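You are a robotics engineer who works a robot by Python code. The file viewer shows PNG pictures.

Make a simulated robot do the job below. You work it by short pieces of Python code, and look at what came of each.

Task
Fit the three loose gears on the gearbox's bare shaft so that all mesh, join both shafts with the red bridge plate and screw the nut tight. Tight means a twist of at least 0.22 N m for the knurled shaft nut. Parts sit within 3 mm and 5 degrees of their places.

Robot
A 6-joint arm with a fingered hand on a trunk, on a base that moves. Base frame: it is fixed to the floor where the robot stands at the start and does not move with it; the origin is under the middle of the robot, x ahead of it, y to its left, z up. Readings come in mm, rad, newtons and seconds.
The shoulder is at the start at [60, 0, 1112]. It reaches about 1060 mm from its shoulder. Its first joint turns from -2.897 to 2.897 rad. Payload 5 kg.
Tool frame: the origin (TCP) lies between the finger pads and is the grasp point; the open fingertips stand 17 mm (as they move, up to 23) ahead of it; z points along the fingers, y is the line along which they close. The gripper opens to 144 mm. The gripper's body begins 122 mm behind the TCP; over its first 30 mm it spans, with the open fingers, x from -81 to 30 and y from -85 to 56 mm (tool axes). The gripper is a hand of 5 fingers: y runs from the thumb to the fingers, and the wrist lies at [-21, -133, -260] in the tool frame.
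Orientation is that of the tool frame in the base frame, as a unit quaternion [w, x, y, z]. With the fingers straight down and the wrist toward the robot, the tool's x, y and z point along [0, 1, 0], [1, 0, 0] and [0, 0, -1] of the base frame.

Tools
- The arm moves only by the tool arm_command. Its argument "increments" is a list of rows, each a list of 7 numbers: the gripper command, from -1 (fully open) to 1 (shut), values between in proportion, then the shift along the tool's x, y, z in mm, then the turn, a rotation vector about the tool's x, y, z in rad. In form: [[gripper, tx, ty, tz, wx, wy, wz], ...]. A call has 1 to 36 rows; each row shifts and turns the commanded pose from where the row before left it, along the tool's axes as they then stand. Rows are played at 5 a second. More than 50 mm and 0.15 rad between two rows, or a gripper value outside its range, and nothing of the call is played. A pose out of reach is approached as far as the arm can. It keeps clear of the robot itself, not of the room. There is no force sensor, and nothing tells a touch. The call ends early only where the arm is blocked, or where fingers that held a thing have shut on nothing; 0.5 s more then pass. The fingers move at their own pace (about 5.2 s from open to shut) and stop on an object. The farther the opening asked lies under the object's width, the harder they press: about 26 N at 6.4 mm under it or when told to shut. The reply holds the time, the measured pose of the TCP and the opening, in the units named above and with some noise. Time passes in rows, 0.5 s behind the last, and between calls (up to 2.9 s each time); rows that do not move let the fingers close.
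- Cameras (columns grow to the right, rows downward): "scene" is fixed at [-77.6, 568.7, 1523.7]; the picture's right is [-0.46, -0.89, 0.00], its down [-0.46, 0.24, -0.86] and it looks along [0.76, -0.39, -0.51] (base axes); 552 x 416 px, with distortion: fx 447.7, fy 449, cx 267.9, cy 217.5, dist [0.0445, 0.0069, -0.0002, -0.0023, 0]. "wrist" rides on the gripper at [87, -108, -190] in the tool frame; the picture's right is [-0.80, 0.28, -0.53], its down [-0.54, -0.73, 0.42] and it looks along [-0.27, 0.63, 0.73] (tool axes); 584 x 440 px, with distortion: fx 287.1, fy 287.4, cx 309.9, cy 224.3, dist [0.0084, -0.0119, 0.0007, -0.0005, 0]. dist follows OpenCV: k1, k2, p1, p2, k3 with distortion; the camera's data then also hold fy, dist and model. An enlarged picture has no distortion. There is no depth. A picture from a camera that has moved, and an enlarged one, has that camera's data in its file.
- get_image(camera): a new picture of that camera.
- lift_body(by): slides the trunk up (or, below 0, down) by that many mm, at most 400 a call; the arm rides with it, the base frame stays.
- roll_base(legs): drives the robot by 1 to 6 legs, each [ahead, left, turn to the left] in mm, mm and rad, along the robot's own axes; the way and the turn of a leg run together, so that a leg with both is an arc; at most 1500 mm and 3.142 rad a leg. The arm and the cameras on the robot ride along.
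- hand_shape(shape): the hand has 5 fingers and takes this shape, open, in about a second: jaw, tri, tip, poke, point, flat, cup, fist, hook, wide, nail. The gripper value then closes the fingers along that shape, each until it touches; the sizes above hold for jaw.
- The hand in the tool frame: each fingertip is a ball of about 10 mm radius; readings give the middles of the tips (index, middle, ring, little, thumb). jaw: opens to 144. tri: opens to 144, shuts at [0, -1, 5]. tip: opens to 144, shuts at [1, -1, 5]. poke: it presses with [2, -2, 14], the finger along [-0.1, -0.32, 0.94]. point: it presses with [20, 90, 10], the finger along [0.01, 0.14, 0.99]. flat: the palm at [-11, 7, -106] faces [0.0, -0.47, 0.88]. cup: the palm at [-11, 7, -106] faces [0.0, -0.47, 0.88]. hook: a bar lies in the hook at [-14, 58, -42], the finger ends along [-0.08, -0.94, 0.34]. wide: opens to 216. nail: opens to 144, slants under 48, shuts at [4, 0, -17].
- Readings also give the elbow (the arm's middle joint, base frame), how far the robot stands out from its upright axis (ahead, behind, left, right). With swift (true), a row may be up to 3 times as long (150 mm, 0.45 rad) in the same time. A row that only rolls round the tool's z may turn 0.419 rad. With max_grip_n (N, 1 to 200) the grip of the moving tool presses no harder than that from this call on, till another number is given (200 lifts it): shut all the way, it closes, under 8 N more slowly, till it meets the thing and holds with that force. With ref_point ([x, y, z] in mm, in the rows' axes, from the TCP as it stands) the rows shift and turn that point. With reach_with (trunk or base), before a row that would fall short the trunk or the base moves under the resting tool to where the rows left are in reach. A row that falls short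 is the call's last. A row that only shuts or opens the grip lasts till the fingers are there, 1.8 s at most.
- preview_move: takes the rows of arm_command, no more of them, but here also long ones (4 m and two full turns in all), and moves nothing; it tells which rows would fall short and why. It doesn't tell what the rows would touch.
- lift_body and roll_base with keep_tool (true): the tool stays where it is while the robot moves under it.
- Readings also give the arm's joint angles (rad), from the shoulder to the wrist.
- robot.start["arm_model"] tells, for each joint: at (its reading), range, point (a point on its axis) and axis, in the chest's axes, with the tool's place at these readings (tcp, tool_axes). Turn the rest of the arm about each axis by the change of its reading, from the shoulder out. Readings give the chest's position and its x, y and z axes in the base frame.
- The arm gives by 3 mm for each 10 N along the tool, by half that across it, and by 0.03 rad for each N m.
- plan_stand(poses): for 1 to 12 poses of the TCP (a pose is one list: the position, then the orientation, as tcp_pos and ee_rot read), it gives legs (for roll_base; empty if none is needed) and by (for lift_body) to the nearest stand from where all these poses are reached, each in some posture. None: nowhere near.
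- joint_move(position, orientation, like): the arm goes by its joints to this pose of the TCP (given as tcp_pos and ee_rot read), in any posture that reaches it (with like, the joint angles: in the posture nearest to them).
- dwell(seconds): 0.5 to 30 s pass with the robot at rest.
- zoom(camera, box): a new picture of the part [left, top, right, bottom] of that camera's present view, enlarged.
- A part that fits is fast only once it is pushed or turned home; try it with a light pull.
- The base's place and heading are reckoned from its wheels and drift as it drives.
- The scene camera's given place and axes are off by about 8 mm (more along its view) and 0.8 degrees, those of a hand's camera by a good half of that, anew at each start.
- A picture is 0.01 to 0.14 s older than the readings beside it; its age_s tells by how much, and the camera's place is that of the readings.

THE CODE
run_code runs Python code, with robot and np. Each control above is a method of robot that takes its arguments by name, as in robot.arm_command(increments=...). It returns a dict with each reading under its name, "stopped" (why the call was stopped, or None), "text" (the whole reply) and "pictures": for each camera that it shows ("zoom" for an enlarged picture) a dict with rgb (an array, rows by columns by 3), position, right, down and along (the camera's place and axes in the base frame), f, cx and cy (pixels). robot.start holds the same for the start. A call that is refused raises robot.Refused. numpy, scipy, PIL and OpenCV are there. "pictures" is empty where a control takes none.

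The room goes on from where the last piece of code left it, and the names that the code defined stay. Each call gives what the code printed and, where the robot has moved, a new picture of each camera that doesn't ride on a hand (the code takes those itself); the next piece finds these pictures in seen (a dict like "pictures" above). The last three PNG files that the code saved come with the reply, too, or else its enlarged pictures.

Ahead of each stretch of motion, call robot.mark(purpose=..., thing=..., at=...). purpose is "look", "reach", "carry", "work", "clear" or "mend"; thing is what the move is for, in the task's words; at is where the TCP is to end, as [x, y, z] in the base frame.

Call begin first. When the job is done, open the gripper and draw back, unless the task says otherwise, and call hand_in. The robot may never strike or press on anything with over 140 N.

Request:
begin()

```text
The code runs in /workdir/runs/start0.
time_s: 0.0
tcp_pos: [473.8, -214.3, 1167.6]
ee_rot: [0.0, 0.707, 0.707, 0.0]
width: 143.8
shape: jaw
fingertips: [[9.3, 81.1, 4.9], [-15.9, 82.2, 5.8], [-39.4, 83.0, -0.2], [-61.6, 80.1, -25.5], [0.2, -83.4, 3.3]]
joint angles: [0.7, -0.236, 0.0, 1.991, 0.211, 1.086, -1.204]
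elbow: [27.6, 28.9, 1464.5]
trunk travel left (down, up): [-521.0, 69.0]
robot x, y, heading: [2.9, -2.2, 0.006]
stands out: [582.0, 319.0, 319.0, 319.0]
chest position: [0.2, 0.7, 1112.1]
chest axes: [[1.0, 0.0, -0.0003], [0.0, 1.0, 0.0001], [0.0003, -0.0001, 1.0]]
at 0 s; pictures: scene
```

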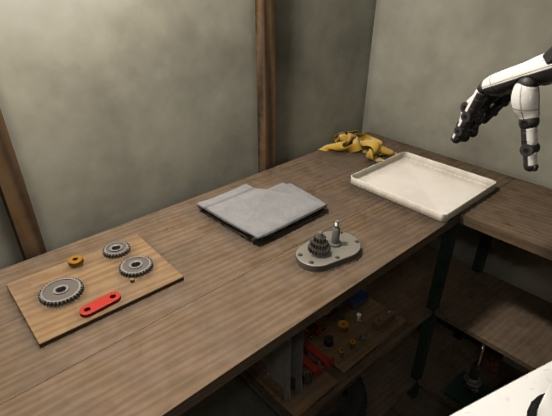

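```python
print(robot.start.keys())
for k,v in robot.start.items():
    if k not in ('pictures',): print(k, v)
p=robot.start['pictures']['scene']
print({k:v for k,v in p.items() if k!='rgb'})
z1=robot.zoom(camera='scene', box=[20,225,180,345])
z2=robot.zoom(camera='scene', box=[285,205,377,275])
w=robot.get_image(camera='wrist')
from PIL import Image
Image.fromarray(z1['pictures']['zoom']['rgb']).save('z1.png')
Image.fromarray(z2['pictures']['zoom']['rgb']).save('z2.png')
Image.fromarray(w['pictures']['wrist']['rgb']).save('w.png')
print(z1['text']); print({k:v for k,v in z1['pictures']['zoom'].items() if k!='rgb'}, z1['pictures']['zoom']['rgb'].shape)
print({k:v for k,v in w['pictures']['wrist'].items() if k!='rgb'})
```

```text
dict_keys(['stopped', 'text', 'time_s', 'tcp_pos', 'ee_rot', 'width', 'shape', 'fingertips', 'joint angles', 'elbow', 'trunk travel left (down, up)', 'robot x, y, heading', 'stands out', 'chest position', 'chest axes', 'pictures', 'arm_model'])
stopped None
text time_s: 0.0
tcp_pos: [473.8, -214.3, 1167.6]
ee_rot: [0.0, 0.707, 0.707, 0.0]
width: 143.8
shape: jaw
fingertips: [[9.3, 81.1, 4.9], [-15.9, 82.2, 5.8], [-39.4, 83.0, -0.2], [-61.6, 80.1, -25.5], [0.2, -83.4, 3.3]]
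joint angles: [0.7, -0.236, 0.0, 1.991, 0.211, 1.086, -1.204]
elbow: [27.6, 28.9, 1464.5]
trunk travel left (down, up): [-521.0, 69.0]
robot x, y, heading: [2.9, -2.2, 0.006]
stands out: [582.0, 319.0, 319.0, 319.0]
chest position: [0.2, 0.7, 1112.1]
chest axes: [[1.0, 0.0, -0.0003], [0.0, 1.0, 0.0001], [0.0003, -0.0001, 1.0]]
time_s 0.0
tcp_pos [473.8, -214.3, 1167.6]
ee_rot [0.0, 0.707, 0.707, 0.0]
width 143.8
shape jaw
fingertips [[9.3, 81.1, 4.9], [-15.9, 82.2, 5.8], [-39.4, 83.0, -0.2], [-61.6, 80.1, -25.5], [0.2, -83.4, 3.3]]
joint angles [0.7, -0.236, 0.0, 1.991, 0.211, 1.086, -1.204]
elbow [27.6, 28.9, 1464.5]
trunk travel left (down, up) [-521.0, 69.0]
robot x, y, heading [2.9, -2.2, 0.006]
stands out [582.0, 319.0, 319.0, 319.0]
chest position [0.2, 0.7, 1112.1]
chest axes [[1.0, 0.0, -0.0003], [0.0, 1.0, 0.0001], [0.0003, -0.0001, 1.0]]
arm_model {'at': [0.69918, -0.23562, 0.0, 1.99142, 0.21206, 1.08559, -1.20463], 'range': [[-2.86234, 2.86234], [-1.46608, 2.05949], [0.0, 0.0], [0.03491, 2.56563], [-2.86234, 2.86234], [-2.86234, 2.86234], [-3.00197, 3.00197]], 'point': [[59.7, 0.0, -171.4], [59.6, 0.1, 0.3], [40.7, 16.0, 103.4], [25.5, 28.7, 353.3], [129.8, -59.0, 367.7], [339.6, -235.5, 316.4], [381.8, -235.5, 260.5]], 'axis': [[0.0003, -0.0001, -1.0], [0.6436, 0.7654, 0.0002], [0.0, 0.0, 0.0], [0.6436, 0.7654, 0.0002], [0.7523, -0.6326, -0.1838], [0.9467, 0.3099, 0.0873], [0.602, -0.0003, -0.7985]], 'slides': [False, False, False, False, False, False, False], 'tcp': [473.0, -214.2, 56.2], 'tool_axes': [[0.0002, 1.0, -0.0002], [1.0, -0.0002, 0.0003], [0.0003, -0.0002, -1.0]]}
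{'position': array([ -77.6,  568.7, 1523.7]), 'right': array([-0.4596, -0.8881,  0.    ]), 'down': array([-0.4553,  0.2356, -0.8586]), 'along': array([ 0.7626, -0.3946, -0.5126]), 'f': 447.7, 'cx': 267.9, 'cy': 217.5, 'fy': 449.0, 'dist': array([ 0.0445,  0.0069, -0.0002, -0.0023,  0.    ]), 'model': 'radial', 'age_s': 0.102}
3.51 times; it has an f, cx and cy of its own
{'position': array([ -77.6,  568.7, 1523.7]), 'right': array([-0.4596, -0.8881,  0.    ]), 'down': array([-0.4553,  0.2356, -0.8586]), 'along': array([ 0.7626, -0.3946, -0.5126]), 'f': 1570.1, 'cx': 856.1, 'cy': -25.9, 'age_s': 0.102} (417, 552, 3)
{'position': array([ 366. , -126.2, 1356. ]), 'right': array([ 0.2837, -0.7963,  0.5342]), 'down': array([-0.7255, -0.5426, -0.4233]), 'along': array([ 0.627 , -0.2675, -0.7317]), 'f': 287.1, 'cx': 309.9, 'cy': 224.3, 'fy': 287.4, 'dist': array([ 0.0084, -0.0119,  0.0007, -0.0005,  0.    ]), 'model': 'radial', 'age_s': 0.032}
at 0 s; pictures: z1.png, z2.png, w.png
```

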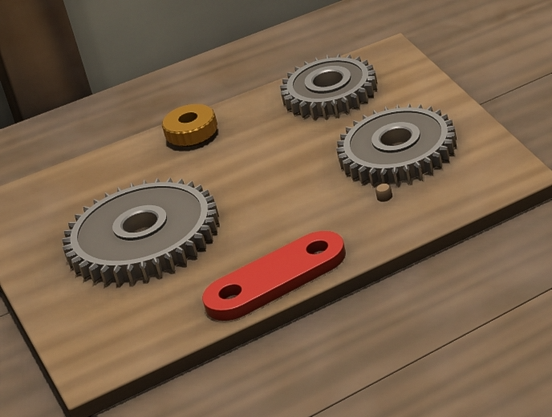

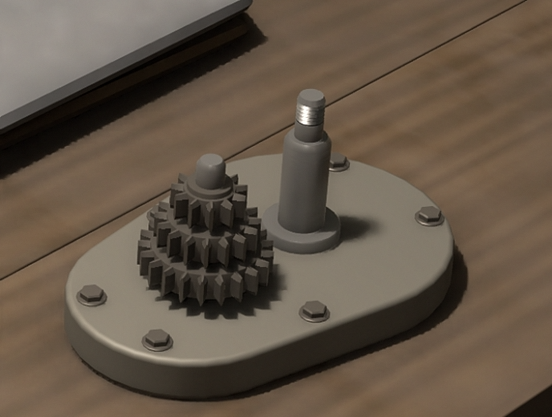

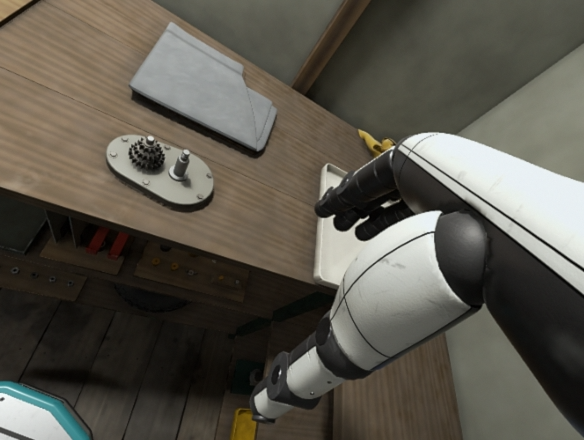

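```python
import cv2, pickle
from scipy.spatial.transform import Rotation as Rot
def cam(p): return {k:v for k,v in p.items() if k!='rgb'}
def ray(p,u,v):
    fy=p.get('fy',p['f'])
    if 'dist' in p and p['dist'] is not None:
        K=np.array([[p['f'],0,p['cx']],[0,fy,p['cy']],[0,0,1.]])
        x,y=cv2.undistortPoints(np.array([[[u,v]]],float),K,np.array(p['dist'],float))[0,0]
    else:
        x=(u-p['cx'])/p['f']; y=(v-p['cy'])/fy
    d=x*np.array(p['right'])+y*np.array(p['down'])+np.array(p['along'])
    return np.array(p['position'],float), d/np.linalg.norm(d)
def proj(p,X):
    X=np.atleast_2d(X)-np.array(p['position'])
    c=np.stack([X@p['right'],X@p['down'],X@p['along']],1)
    x=c[:,0]/c[:,2]; y=c[:,1]/c[:,2]
    if 'dist' in p and p['dist'] is not None:
        k1,k2,p1,p2,k3=p['dist']; r2=x*x+y*y; s=1+k1*r2+k2*r2**2+k3*r2**3
        x,y=x*s+2*p1*x*y+p2*(r2+2*x*x), y*s+p1*(r2+2*y*y)+2*p2*x*y
    return np.stack([x*p['f']+p['cx'], y*p.get('fy',p['f'])+p['cy']],1)
def onz(p,u,v,z):
    o,d=ray(p,u,v); return o+d*(z-o[2])/d[2]
def tri(*rs):
    A=np.zeros((3,3)); b=np.zeros(3)
    for o,d in rs:
        M=np.eye(3)-np.outer(d,d); A+=M; b+=M@o
    X=np.linalg.solve(A,b)
    return X,[float(np.linalg.norm(np.cross(X-o,d))) for o,d in rs]
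def zoom(c,box,name=None,scale=2):
    p=robot.zoom(camera=c,box=[float(b) for b in box])['pictures']['zoom']
    if name: save(p,name,scale)
    return p
def save(p,name,scale=2):
    im=Image.fromarray(p['rgb'] if isinstance(p,dict) else p)
    if scale!=1: im=im.resize((int(im.width*scale),int(im.height*scale)),Image.BICUBIC)
    im.save(name)
np.set_printoptions(precision=3,suppress=True,linewidth=160)
W0=w['pictures']['wrist']; S0=robot.start['pictures']['scene']
ZB0=z1['pictures']['zoom']; ZG0=z2['pictures']['zoom']
WG0=zoom('wrist',[100,125,220,215],'wg.png')
save(ZG0,'zg.png')
save(ZB0,'zb.png')
print(cam(WG0),WG0['rgb'].shape)
```

```text
{'position': array([ 366. , -126.2, 1356. ]), 'right': array([ 0.284, -0.796,  0.534]), 'down': array([-0.726, -0.543, -0.423]), 'along': array([ 0.627, -0.268, -0.732]), 'f': 1398.6, 'cx': 1021.5, 'cy': 485.9, 'age_s': 0.032} (443, 584, 3)
at 0 s; pictures: wg.png, zg.png, zb.png
```

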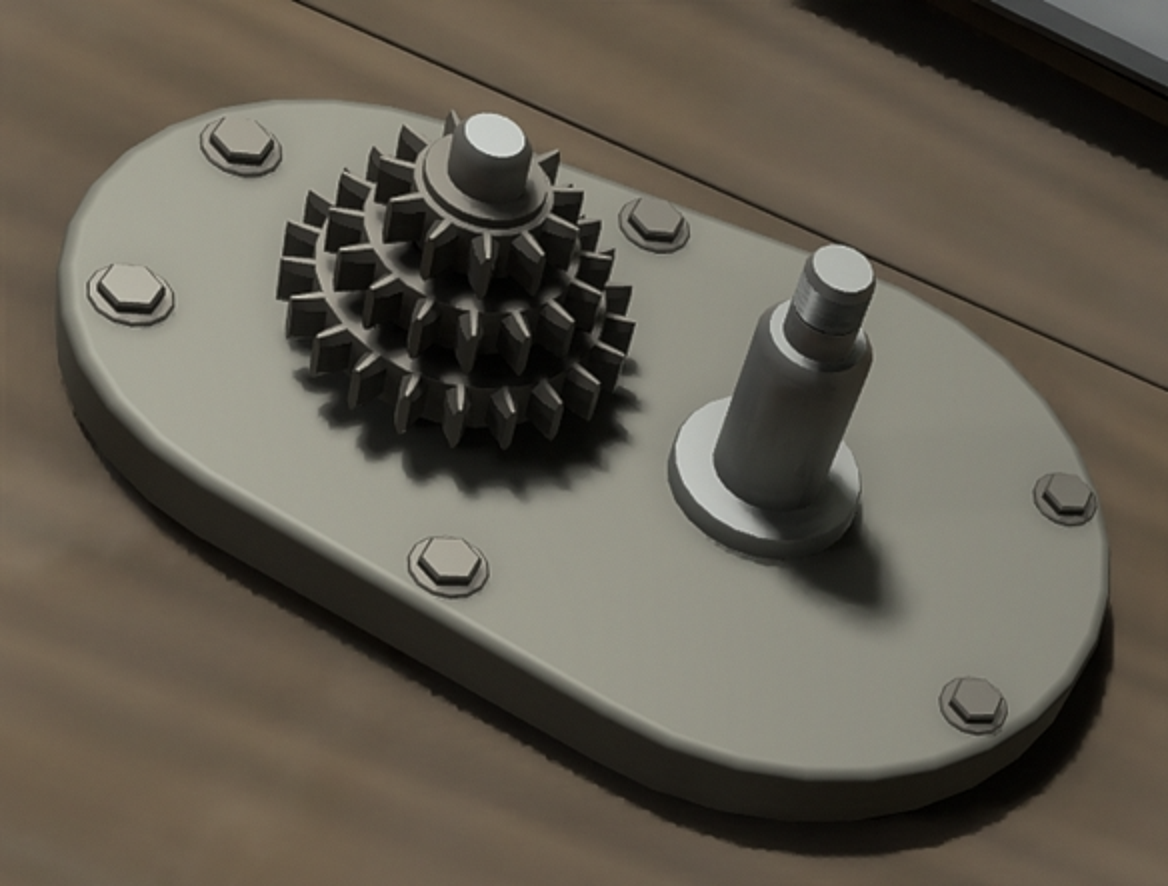

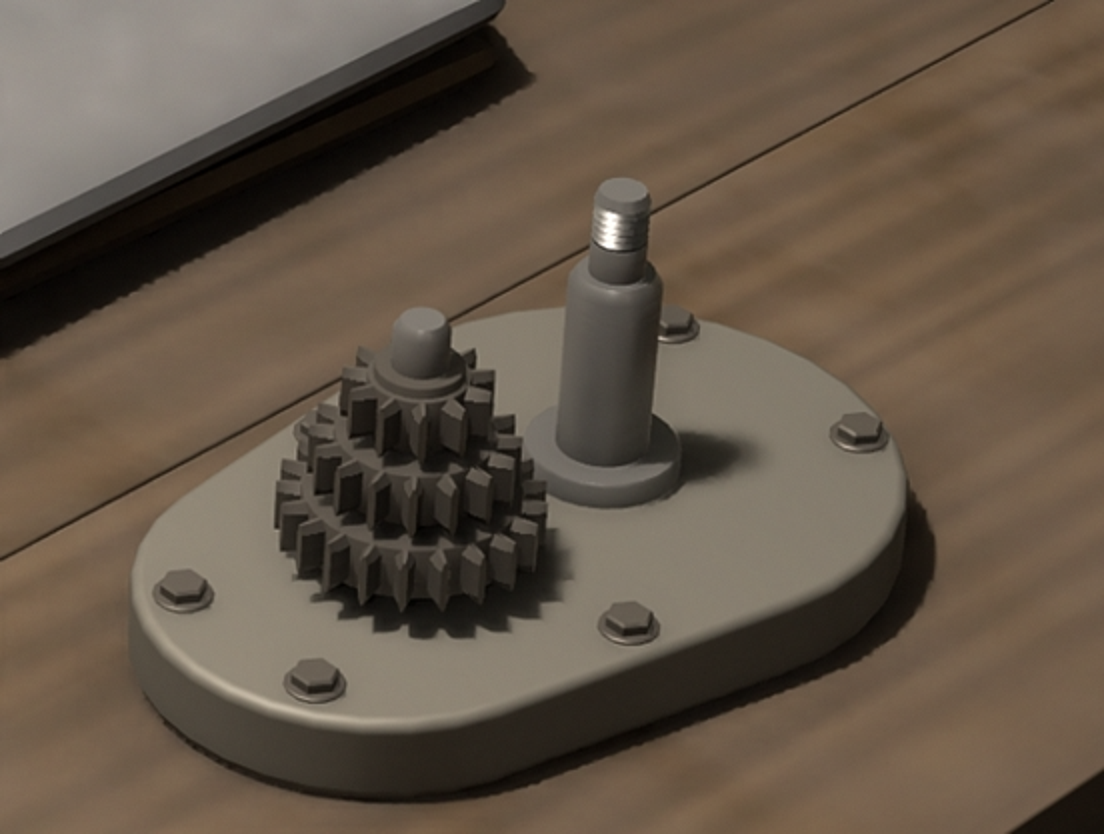

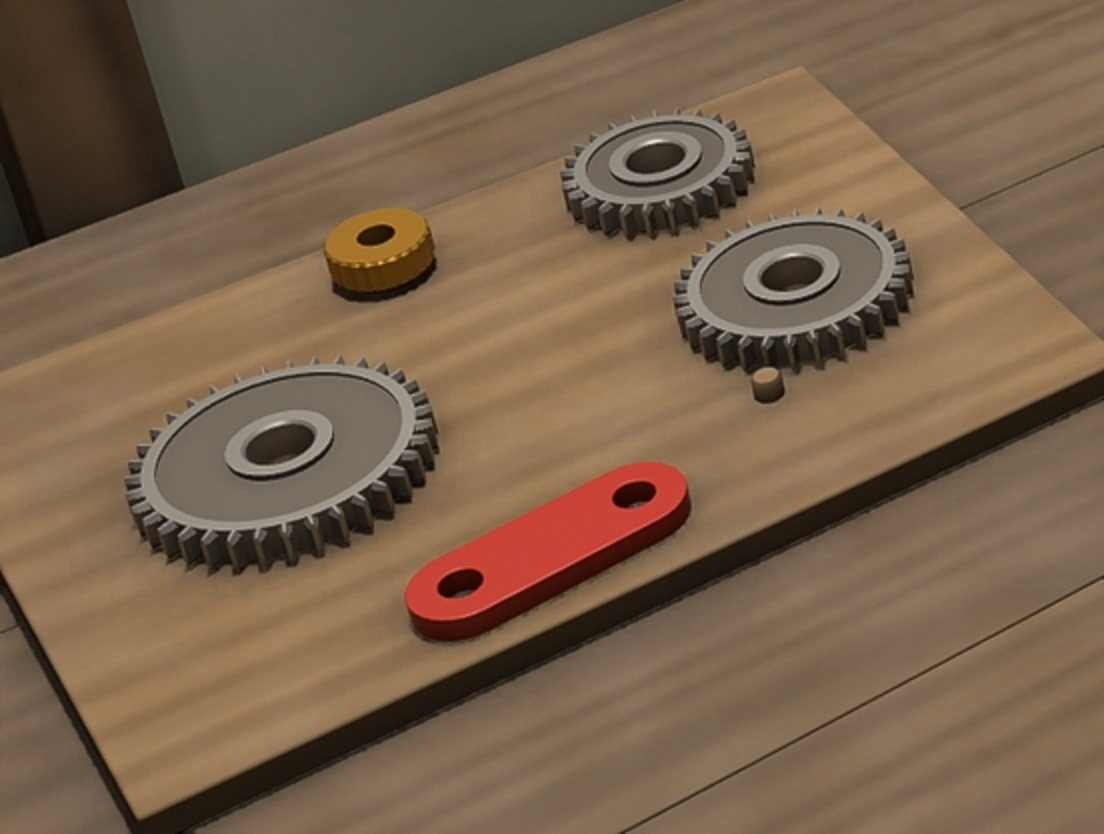

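```python
def px(u,v,s=2): return ((u+0.5)/s-0.5,(v+0.5)/s-0.5)
pairs={'bare_top':((622,190),(839,268)),'fix_top':((422,319),(495,135)),
 'b1':((183,583),(241,138)),'b2':((315,673),(131,286)),'b3':((629,615),(448,559)),'b4':((860,425),(976,699)),'b5':((670,318),(1068,493))}
G={}
for k,(a,b) in pairs.items():
    X,e=tri(ray(ZG0,*px(*a)),ray(WG0,*px(*b))); G[k]=X; print(k,X,e)
print(np.linalg.norm(G['bare_top'][:2]-G['fix_top'][:2]))
ZN=zoom('scene',[50,240,110,285],'zn.png')
ZM=zoom('scene',[90,232,170,292],'zm.png')
ZL=zoom('scene',[32,262,124,331],'zl.png')
```

```text
bare_top [695.855 -24.62  942.787] [1.9208153201261735, 1.9208153201257603]
fix_top [686.588  30.567 932.422] [2.116969851766905, 2.1169698517666715]
b1 [697.683  78.74  875.156] [2.4073623743674144, 2.4073623743673127]
b2 [659.016  70.925 874.863] [2.7391125463257042, 2.7391125463255124]
b3 [644.856   3.842 876.232] [2.8825777412121805, 2.882577741212186]
b4 [677.79  -79.604 878.172] [2.9214587053145897, 2.921458705314635]
b5 [732.233 -68.755 877.649] [2.395934736478371, 2.395934736478385]
55.95990507000652
at 0 s; pictures: zn.png, zm.png, zl.png
```

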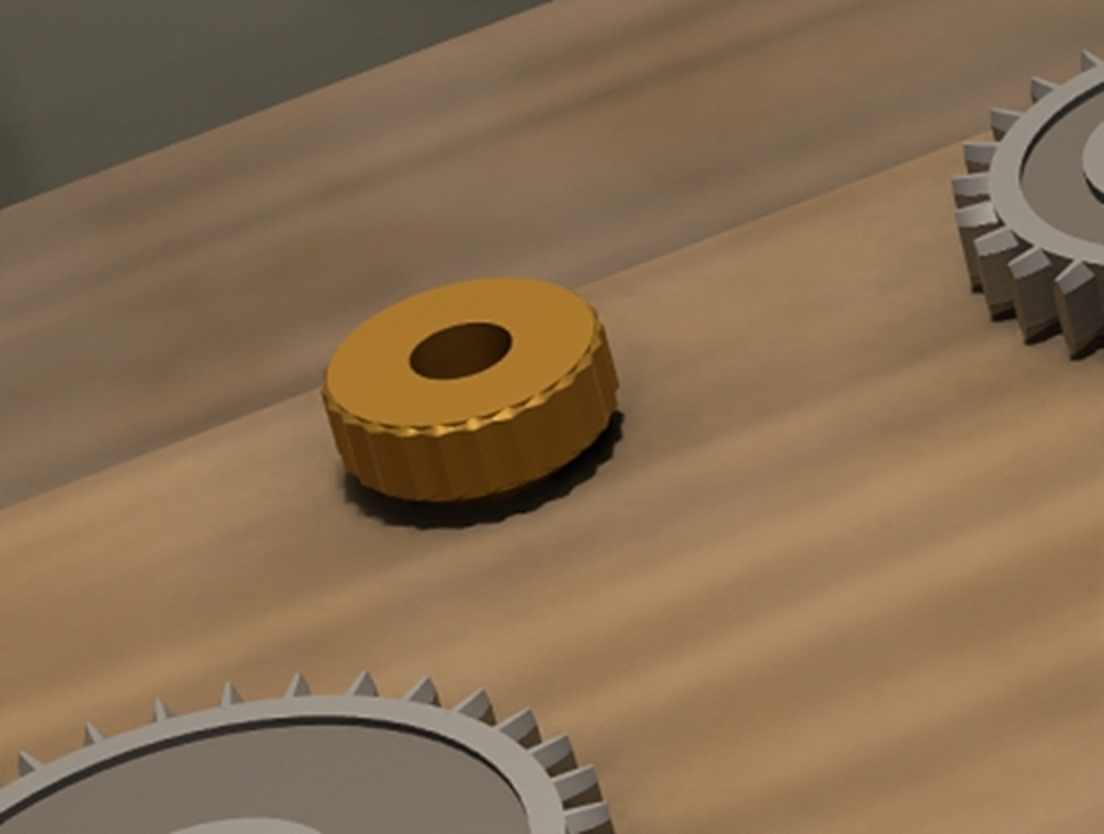

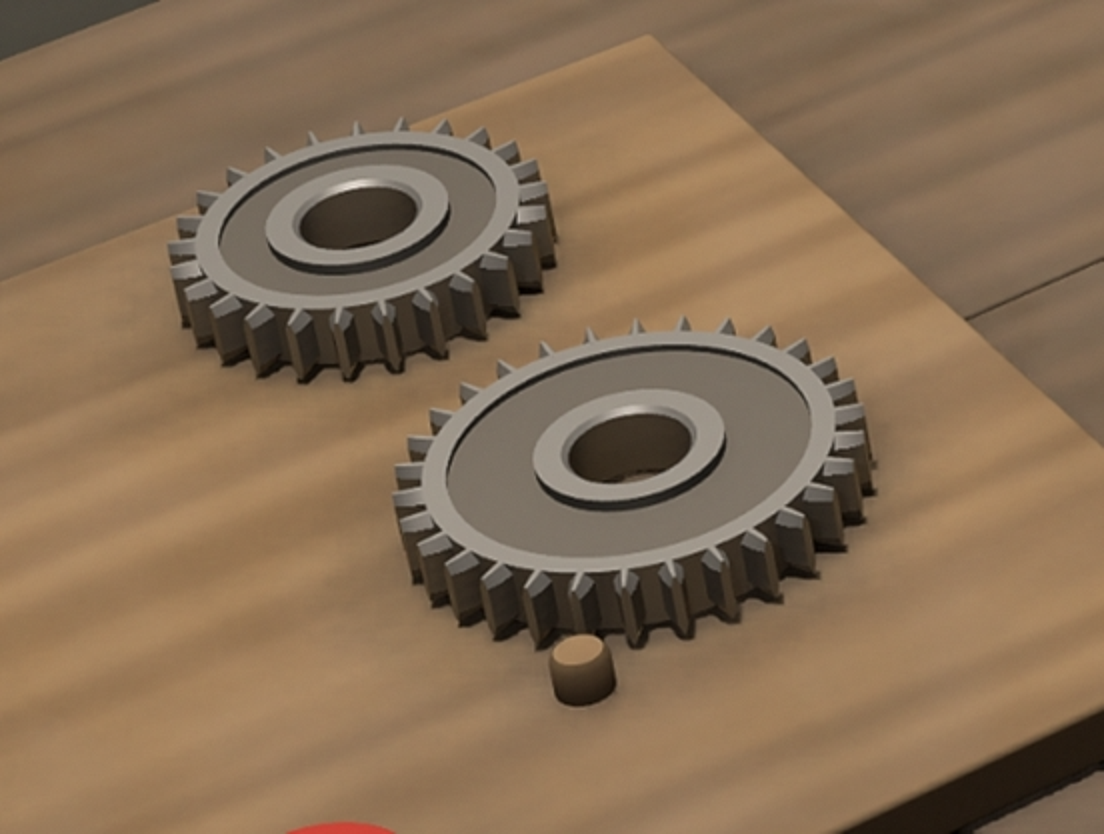

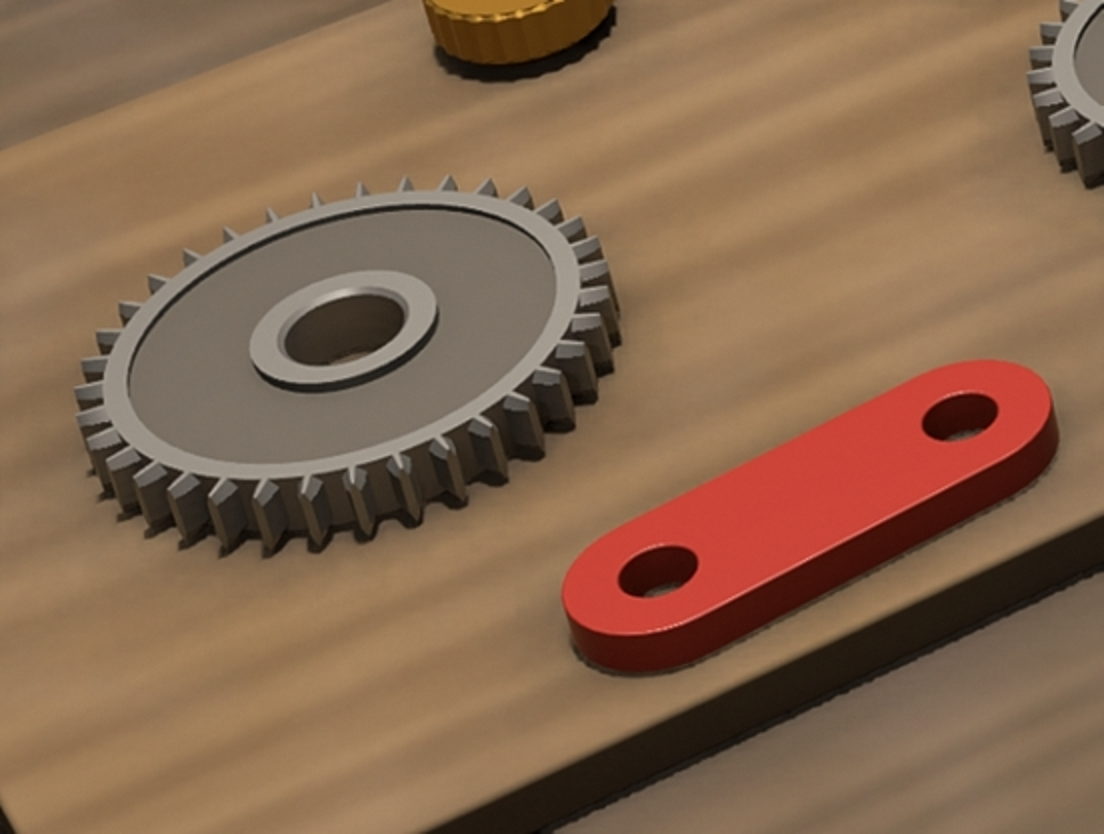

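```python
WB0=zoom('wrist',[0,0,100,75],'wb.png')
ZC=zoom('scene',[130,240,222,309],'zc.png')
save(S0,'s0.png',2)
for z in (870,875,880):
    print(z)
    for k,(p,u,v) in dict(small=(ZM,358,213),med=(ZM,630,443),large=(ZL,344,326),nut=(ZN,461,350),h1=(ZL,658,571),h2=(ZL,960,416),peg=(ZM,579,650)).items():
        print(k,onz(p,*px(u,v),z))
```

```text
870
small [941.309 476.723 870.   ]
med [847.854 448.977 870.   ]
large [831.498 616.99  870.   ]
nut [936.258 574.203 870.   ]
h1 [735.754 575.669 870.   ]
h2 [753.378 520.765 870.   ]
peg [794.328 469.996 870.   ]
875
small [933.516 477.427 875.   ]
med [840.775 449.893 875.   ]
large [824.544 616.621 875.   ]
nut [928.504 574.161 875.   ]
h1 [729.533 575.616 875.   ]
h2 [747.022 521.132 875.   ]
peg [787.659 470.751 875.   ]
880
small [925.722 478.13  880.   ]
med [833.697 450.809 880.   ]
large [817.591 616.251 880.   ]
nut [920.749 574.119 880.   ]
h1 [723.312 575.562 880.   ]
h2 [740.666 521.498 880.   ]
peg [780.99  471.506 880.   ]
at 0 s; pictures: wb.png, zc.png, s0.png
```

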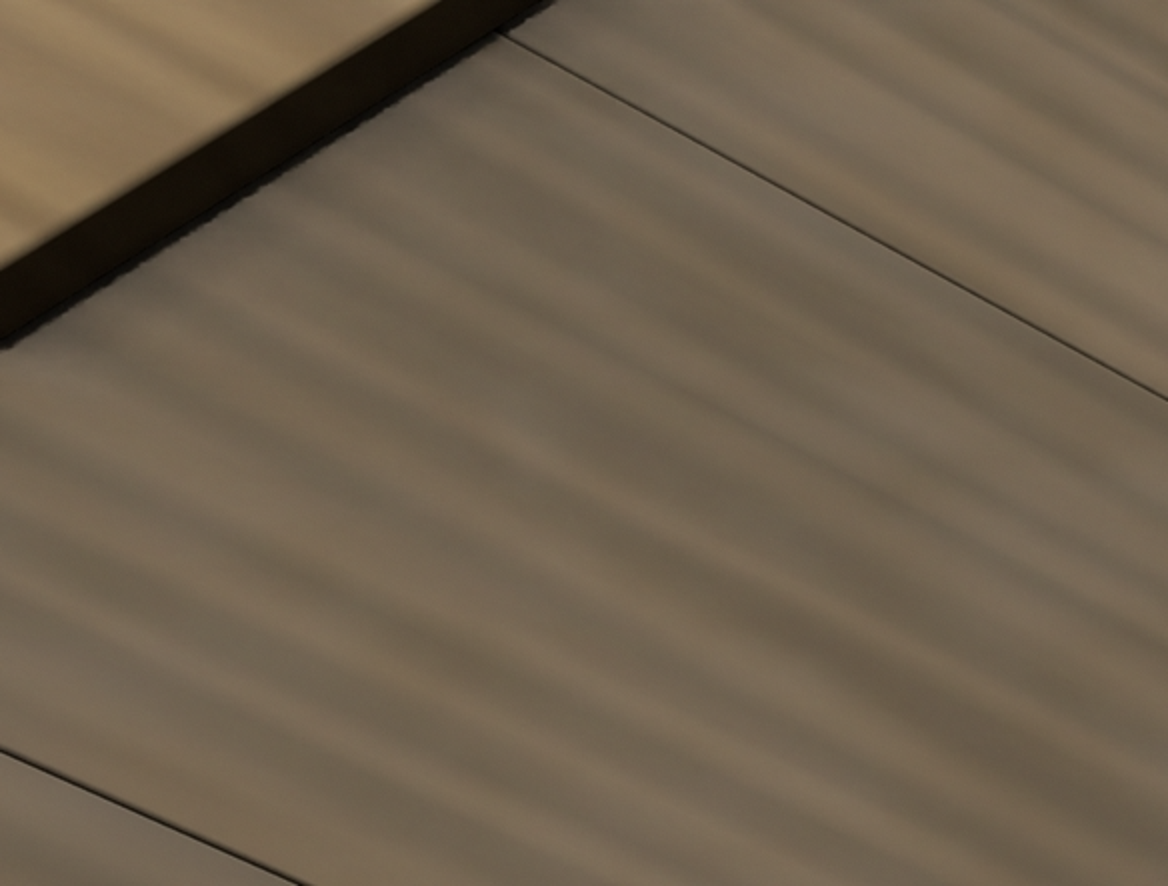

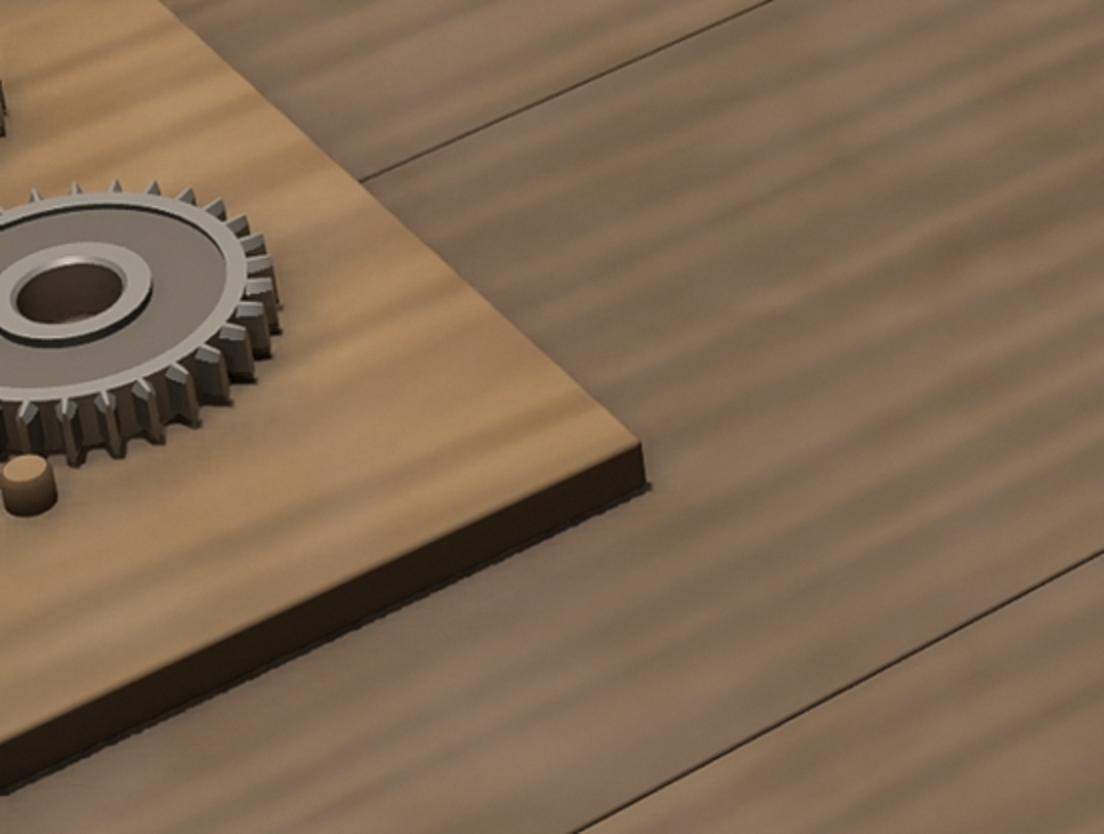

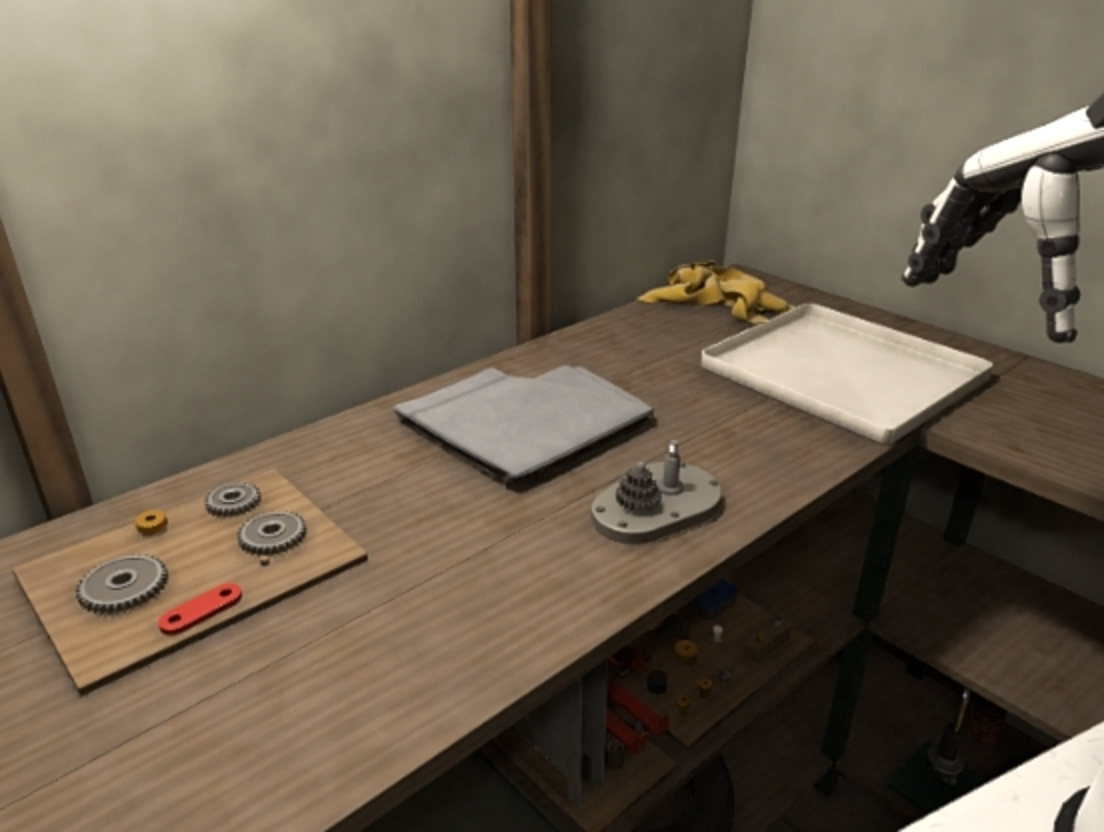

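```python
for u,v in [(330,830),(600,655),(920,430),(1100,500)]:
    print(onz(S0,*px(u,v),855))
for u,v in [(0,187),(150,232),(310,282)]:
    print('w',onz(W0,u,v,855))
ZH=zoom('scene',[440,95,552,179],'zh.png')
WH=zoom('wrist',[300,150,420,240],'wh.png')
WT=zoom('wrist',[230,340,350,430],'wt.png')
def Rdown(yaw):
    R0=np.array([[0,1,0],[1,0,0],[0,0,-1.]]).T
    return Rot.from_euler('z',yaw).as_matrix()@R0
def q_of(R):
    q=Rot.from_matrix(R).as_quat(); return [float(q[3]),float(q[0]),float(q[1]),float(q[2])]
def R_of(q): return Rot.from_quat([q[1],q[2],q[3],q[0]]).as_matrix()
poses=[[933,477,880]+q_of(Rdown(0.5)),[841,450,880]+q_of(Rdown(0.0)),[825,617,880]+q_of(Rdown(0.6)),[929,574,880]+q_of(Rdown(0.6)),[738,548,880]+q_of(Rdown(0.31)),[696,-25,890]+q_of(Rdown(0.17)),[696,-25,990]+q_of(Rdown(0.17))]
print(robot.plan_stand(poses=poses))
```

```text
[427.914 500.277 855.   ]
[495.637 197.925 855.   ]
[ 672.878 -452.081  855.   ]
[ 441.416 -515.01   855.   ]
w [531.319 140.322 855.   ]
w [582.888 -48.827 855.   ]
w [ 661.508 -357.331  855.   ]
{'stopped': None, 'text': 'legs: [[150.0, 300.0, 0.0]]\nby: 0.0', 'legs': [[150.0, 300.0, 0.0]], 'by': 0.0, 'pictures': {}}
at 0 s; pictures: scene, zh.png, wh.png, wt.png
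```

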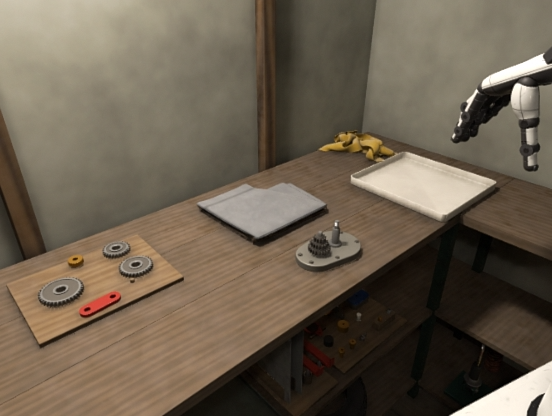

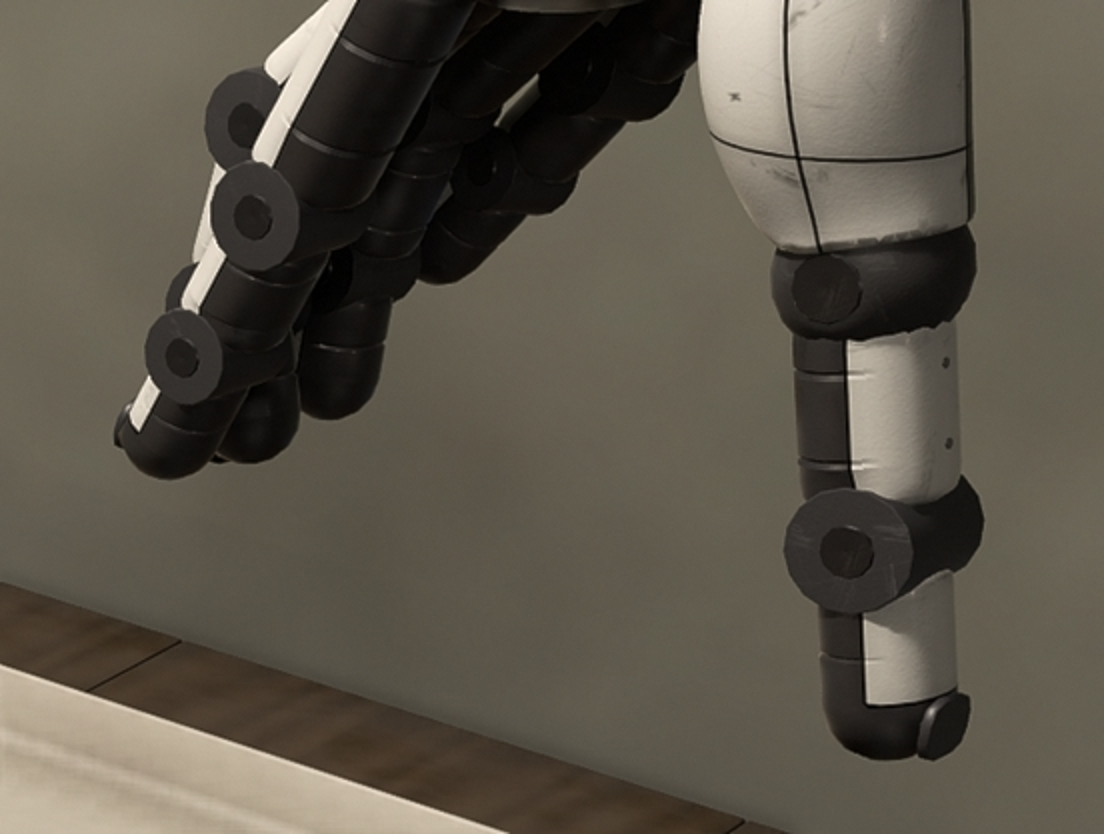

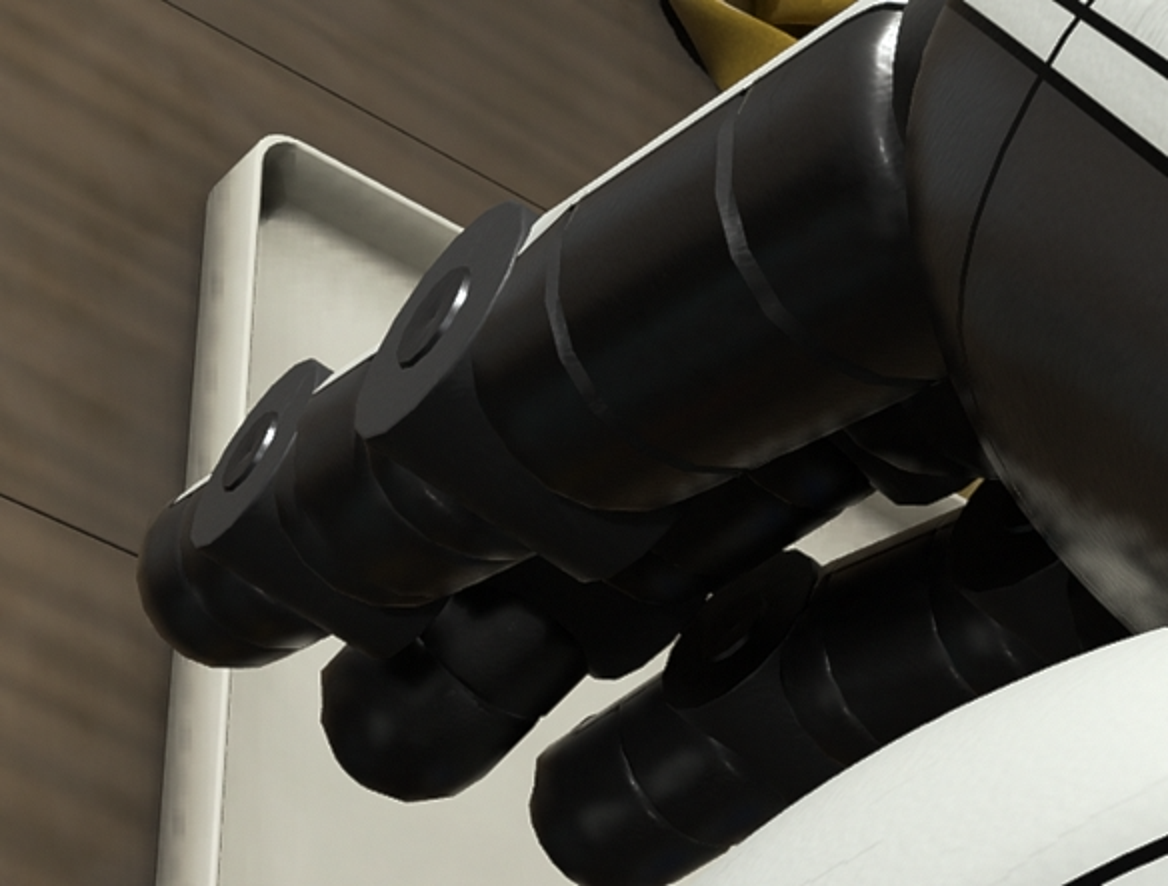

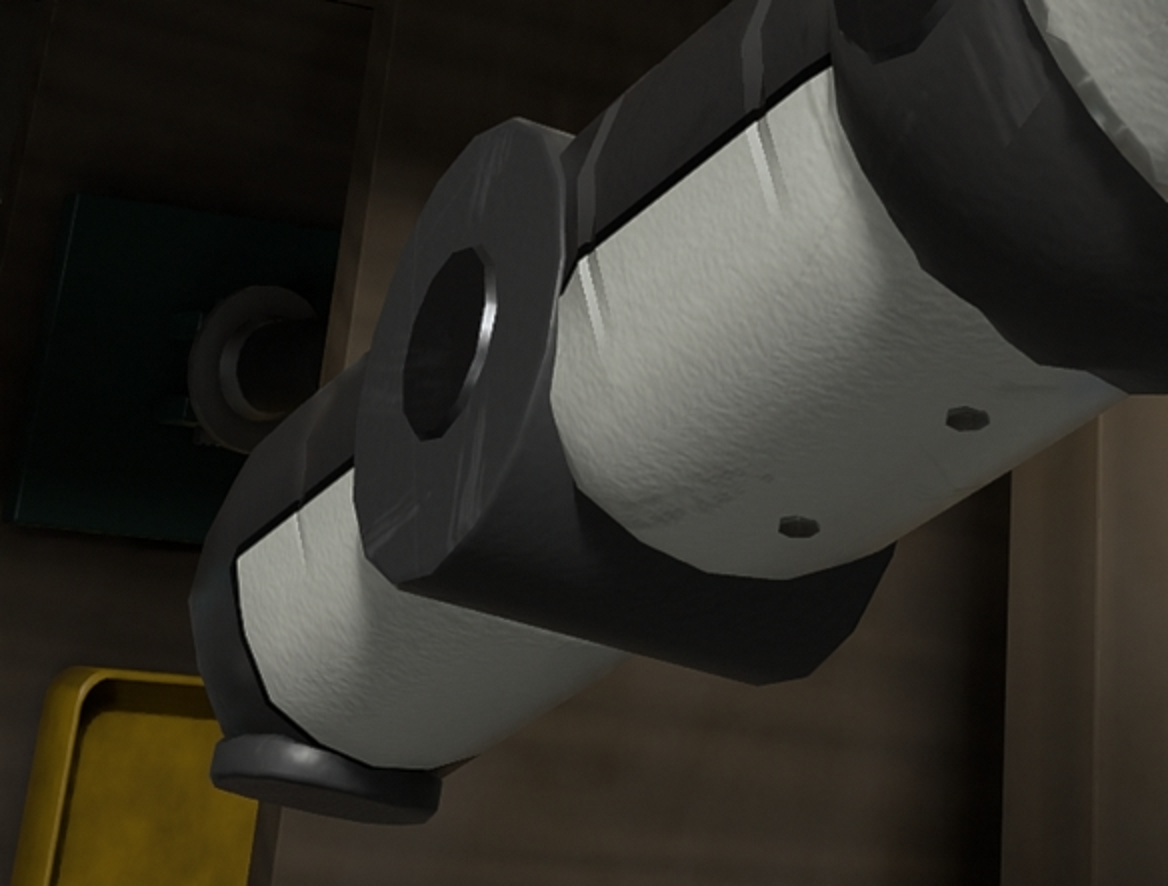

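```python
AM=robot.start['arm_model']
AT=np.array(AM['at']); RG=np.array(AM['range']); PT=np.array(AM['point']); AX=np.array(AM['axis'])
T0=np.array(AM['tcp']); R0=np.array(AM['tool_axes']).T
JI=[0,1,3,4,5,6]
def fk(q,full=False):
    R=np.eye(3); t=np.zeros(3); pts=[]; axs=[]
    for i in JI:
        a=AX[i]/np.linalg.norm(AX[i]); pts.append(R@PT[i]+t); axs.append(R@a)
        Ri=Rot.from_rotvec(a*(q[i]-AT[i])).as_matrix()
        t=t+R@(PT[i]-Ri@PT[i]); R=R@Ri
    if full: return R@T0+t,R@R0,np.array(pts),np.array(axs)
    return R@T0+t,R@R0
def ik(p,R,q0,it=60):
    q=np.array(q0,float)
    for _ in range(it):
        t,Rc,pts,axs=fk(q,True)
        e=np.r_[(p-t)/300,Rot.from_matrix(R@Rc.T).as_rotvec()]
        if np.linalg.norm(e)<1e-5: break
        J=np.vstack([np.cross(axs,t-pts).T/300,axs.T])
        dq=np.linalg.solve(J.T@J+1e-4*np.eye(6),J.T@e)
        m=np.abs(dq).max()
        if m>0.3: dq*=0.3/m
        q[JI]+=dq; q=np.clip(q,RG[:,0],RG[:,1])
    return q,np.linalg.norm(e)
def ikw(p,R,q0,stand):
    Rb=Rot.from_euler('z',stand[2]).as_matrix(); c=np.array([stand[0],stand[1],1112.1+stand[3]])
    return ik(Rb.T@(np.array(p)-c),Rb.T@R,q0)
def track(p0,y0,p1,y1,q,stand,n=12):
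    for s in np.linspace(0,1,n):
        q,e=ikw(np.array(p0)*(1-s)+np.array(p1)*s,Rdown(y0*(1-s)+y1*s),q,stand)
    return q,e
tg=dict(small=([933,477,880],0.4),med=([841,450,880],0.0),large=([825,617,880],0.5),nut=([929,574,880],0.5),plate=([738,548,880],0.31),gb=([696,-25,890],0.17),gbhi=([696,-25,1000],0.17))
for stand in [(150,180,0.25,0),(150,180,0.0,0),(130,260,0.0,0),(160,130,0,0),(150,180,0,-100)]:
    print(stand, 'n',stand[0]*.968+stand[1]*.249)
    for k,(p,y) in tg.items():
        Rb=Rot.from_euler('z',stand[2]).as_matrix()
        ps=Rb@T0+[stand[0],stand[1],1112.1+stand[3]]
        q,e=track(ps,stand[2],p,y,AT,stand)
        print('  ',k,q,round(e,4))
```

```text
(150, 180, 0.25, 0) n 190.01999999999998
   small [-0.082  0.799  0.     1.348  0.016  0.408 -0.269] 0.0
   med [-0.188  0.569  0.     1.745 -0.962  0.396  1.089] 0.0
   large [-0.337  0.713  0.     1.499 -0.268  0.336  0.161] 0.0
   nut [-0.2    0.906  0.     1.158 -0.055  0.502 -0.234] 0.0
   plate [-0.369  0.463  0.     1.921 -1.01   0.264  1.115] 0.0
   gb [ 0.881  0.322  0.     2.108  0.982  0.577 -1.914] 0.0
   gbhi [ 0.881  0.131  0.     2.036  0.595  0.758 -1.564] 0.0
(150, 180, 0.0, 0) n 190.01999999999998
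   small [-0.354  0.808  0.     1.332 -0.026  0.413 -0.215] 0.0
   med [-0.463  0.58   0.     1.727 -0.968  0.418  1.103] 0.0
   large [-0.608  0.73   0.     1.469 -0.306  0.354  0.205] 0.0
   nut [-0.47   0.922  0.     1.13  -0.089  0.516 -0.193] 0.0
   plate [-0.645  0.478  0.     1.896 -1.008  0.287  1.12 ] 0.0
   gb [ 0.606  0.3    0.     2.141  1.013  0.555 -1.915] 0.0
   gbhi [ 0.606  0.105  0.     2.067  0.602  0.736 -1.541] 0.0
(130, 260, 0.0, 0) n 190.57999999999998
   small [-0.227  0.798  0.     1.35   0.183  0.427 -0.519] 0.0
   med [-0.315  0.553  0.     1.772 -0.853  0.311  0.933] 0.0
   large [-0.479  0.67   0.     1.573 -0.021  0.292 -0.141] 0.0
   nut [-0.351  0.879  0.     1.206  0.094  0.492 -0.445] 0.0
   plate [-0.488  0.423  0.     1.986 -0.885  0.165  0.94 ] 0.0
   gb [ 0.715  0.44   0.     1.925  0.845  0.672 -1.882] 0.0
   gbhi [ 0.715  0.27   0.     1.855  0.549  0.851 -1.623] 0.0
(160, 130, 0, 0) n 187.25
   small [-0.431  0.836  0.     1.282 -0.161  0.437 -0.039] 0.0
   med [-0.549  0.615  0.     1.668 -0.987  0.494  1.144] 0.0
   large [-0.681  0.788  0.     1.368 -0.415  0.421  0.329] 0.0
   nut [-0.54   0.974  0.     1.034 -0.195  0.566 -0.067] 0.0
   plate [-0.731  0.531  0.     1.81  -1.001  0.366  1.135] 0.0
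   gb [ 0.518  0.224  0.     2.251  1.125  0.48  -1.922] 0.0
   gbhi [ 0.518  0.014  0.     2.174  0.614  0.663 -1.45 ] 0.0
(150, 180, 0, -100) n 190.01999999999998
   small [-0.354  0.689  0.     1.272 -0.105  0.621 -0.242] 0.0
   med [-0.463  0.434  0.     1.674 -0.731  0.594  0.746] 0.0
   large [-0.608  0.603  0.     1.413 -0.283  0.564  0.066] 0.0
   nut [-0.47   0.815  0.     1.061 -0.155  0.72  -0.235] 0.0
   plate [-0.645  0.319  0.     1.842 -0.638  0.476  0.631] 0.0
   gb [ 0.606  0.12   0.     2.077  0.632  0.716 -1.566] 0.0
   gbhi [ 0.606 -0.003  0.     1.929  0.358  0.96  -1.366] 0.0
at 0 s; pictures: none, as the robot has not moved
```

```python
def rect(p,c,z,half=50,s=8):
    n=int(2*half*s)
    g=(np.arange(n)-n/2+0.5)/s
    # picture: up = +x, right = -y
    X=c[0]-g[:,None]+0*g[None,:]; Y=c[1]-g[None,:]+0*g[:,None]
    uv=proj(p,np.stack([X.ravel(),Y.ravel(),np.full(X.size,z)],1)).reshape(n,n,2).astype(np.float32)
    return cv2.remap(p['rgb'],uv[...,0],uv[...,1],cv2.INTER_CUBIC)
def zoom_at(c,X,pc=None,name=None,mag=6,scale=2,n=1):
    if pc is None: pc=robot.get_image(camera=c)['pictures'][c]
    u,v=proj(pc,np.array(X,float))[0]
    H,Wd=pc['rgb'].shape[:2]; w=Wd/mag/2; h=H/mag/2
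    u=min(max(u,w),Wd-w); v=min(max(v,h),H-h)
    ps=[zoom(c,[u-w,v-h,u+w,v+h]) for _ in range(n)]
    p=dict(ps[0])
    if n>1:
        p['rgb']=np.mean([q['rgb'] for q in ps],0).round().astype(np.uint8)
        for k in ('position','right','down','along'): p[k]=np.mean([q[k] for q in ps],0)
    if name: save(p,name,scale)
    return p
ZS={}
for k,X in dict(small=[933.5,477.4,872],med=[840.8,449.9,872],large=[824.5,616.6,872],nut=[928.5,574.2,872],plate=[738,548,875]).items():
    ZS[k]=zoom_at('scene',X,S0,n=3)
ims=[rect(ZS[k],c,875,half=48,s=6) for k,c in dict(small=[933.5,477.4],med=[840.8,449.9],large=[824.5,616.6]).items()]
save(np.hstack(ims),'r.png',1)
save(ZS['small']['rgb'][120:290,170:390],'a.png',5)
save(ZS['large']['rgb'][190:340,170:390],'b.png',5)
```

```text
at 0 s; pictures: r.png, a.png, b.png
```

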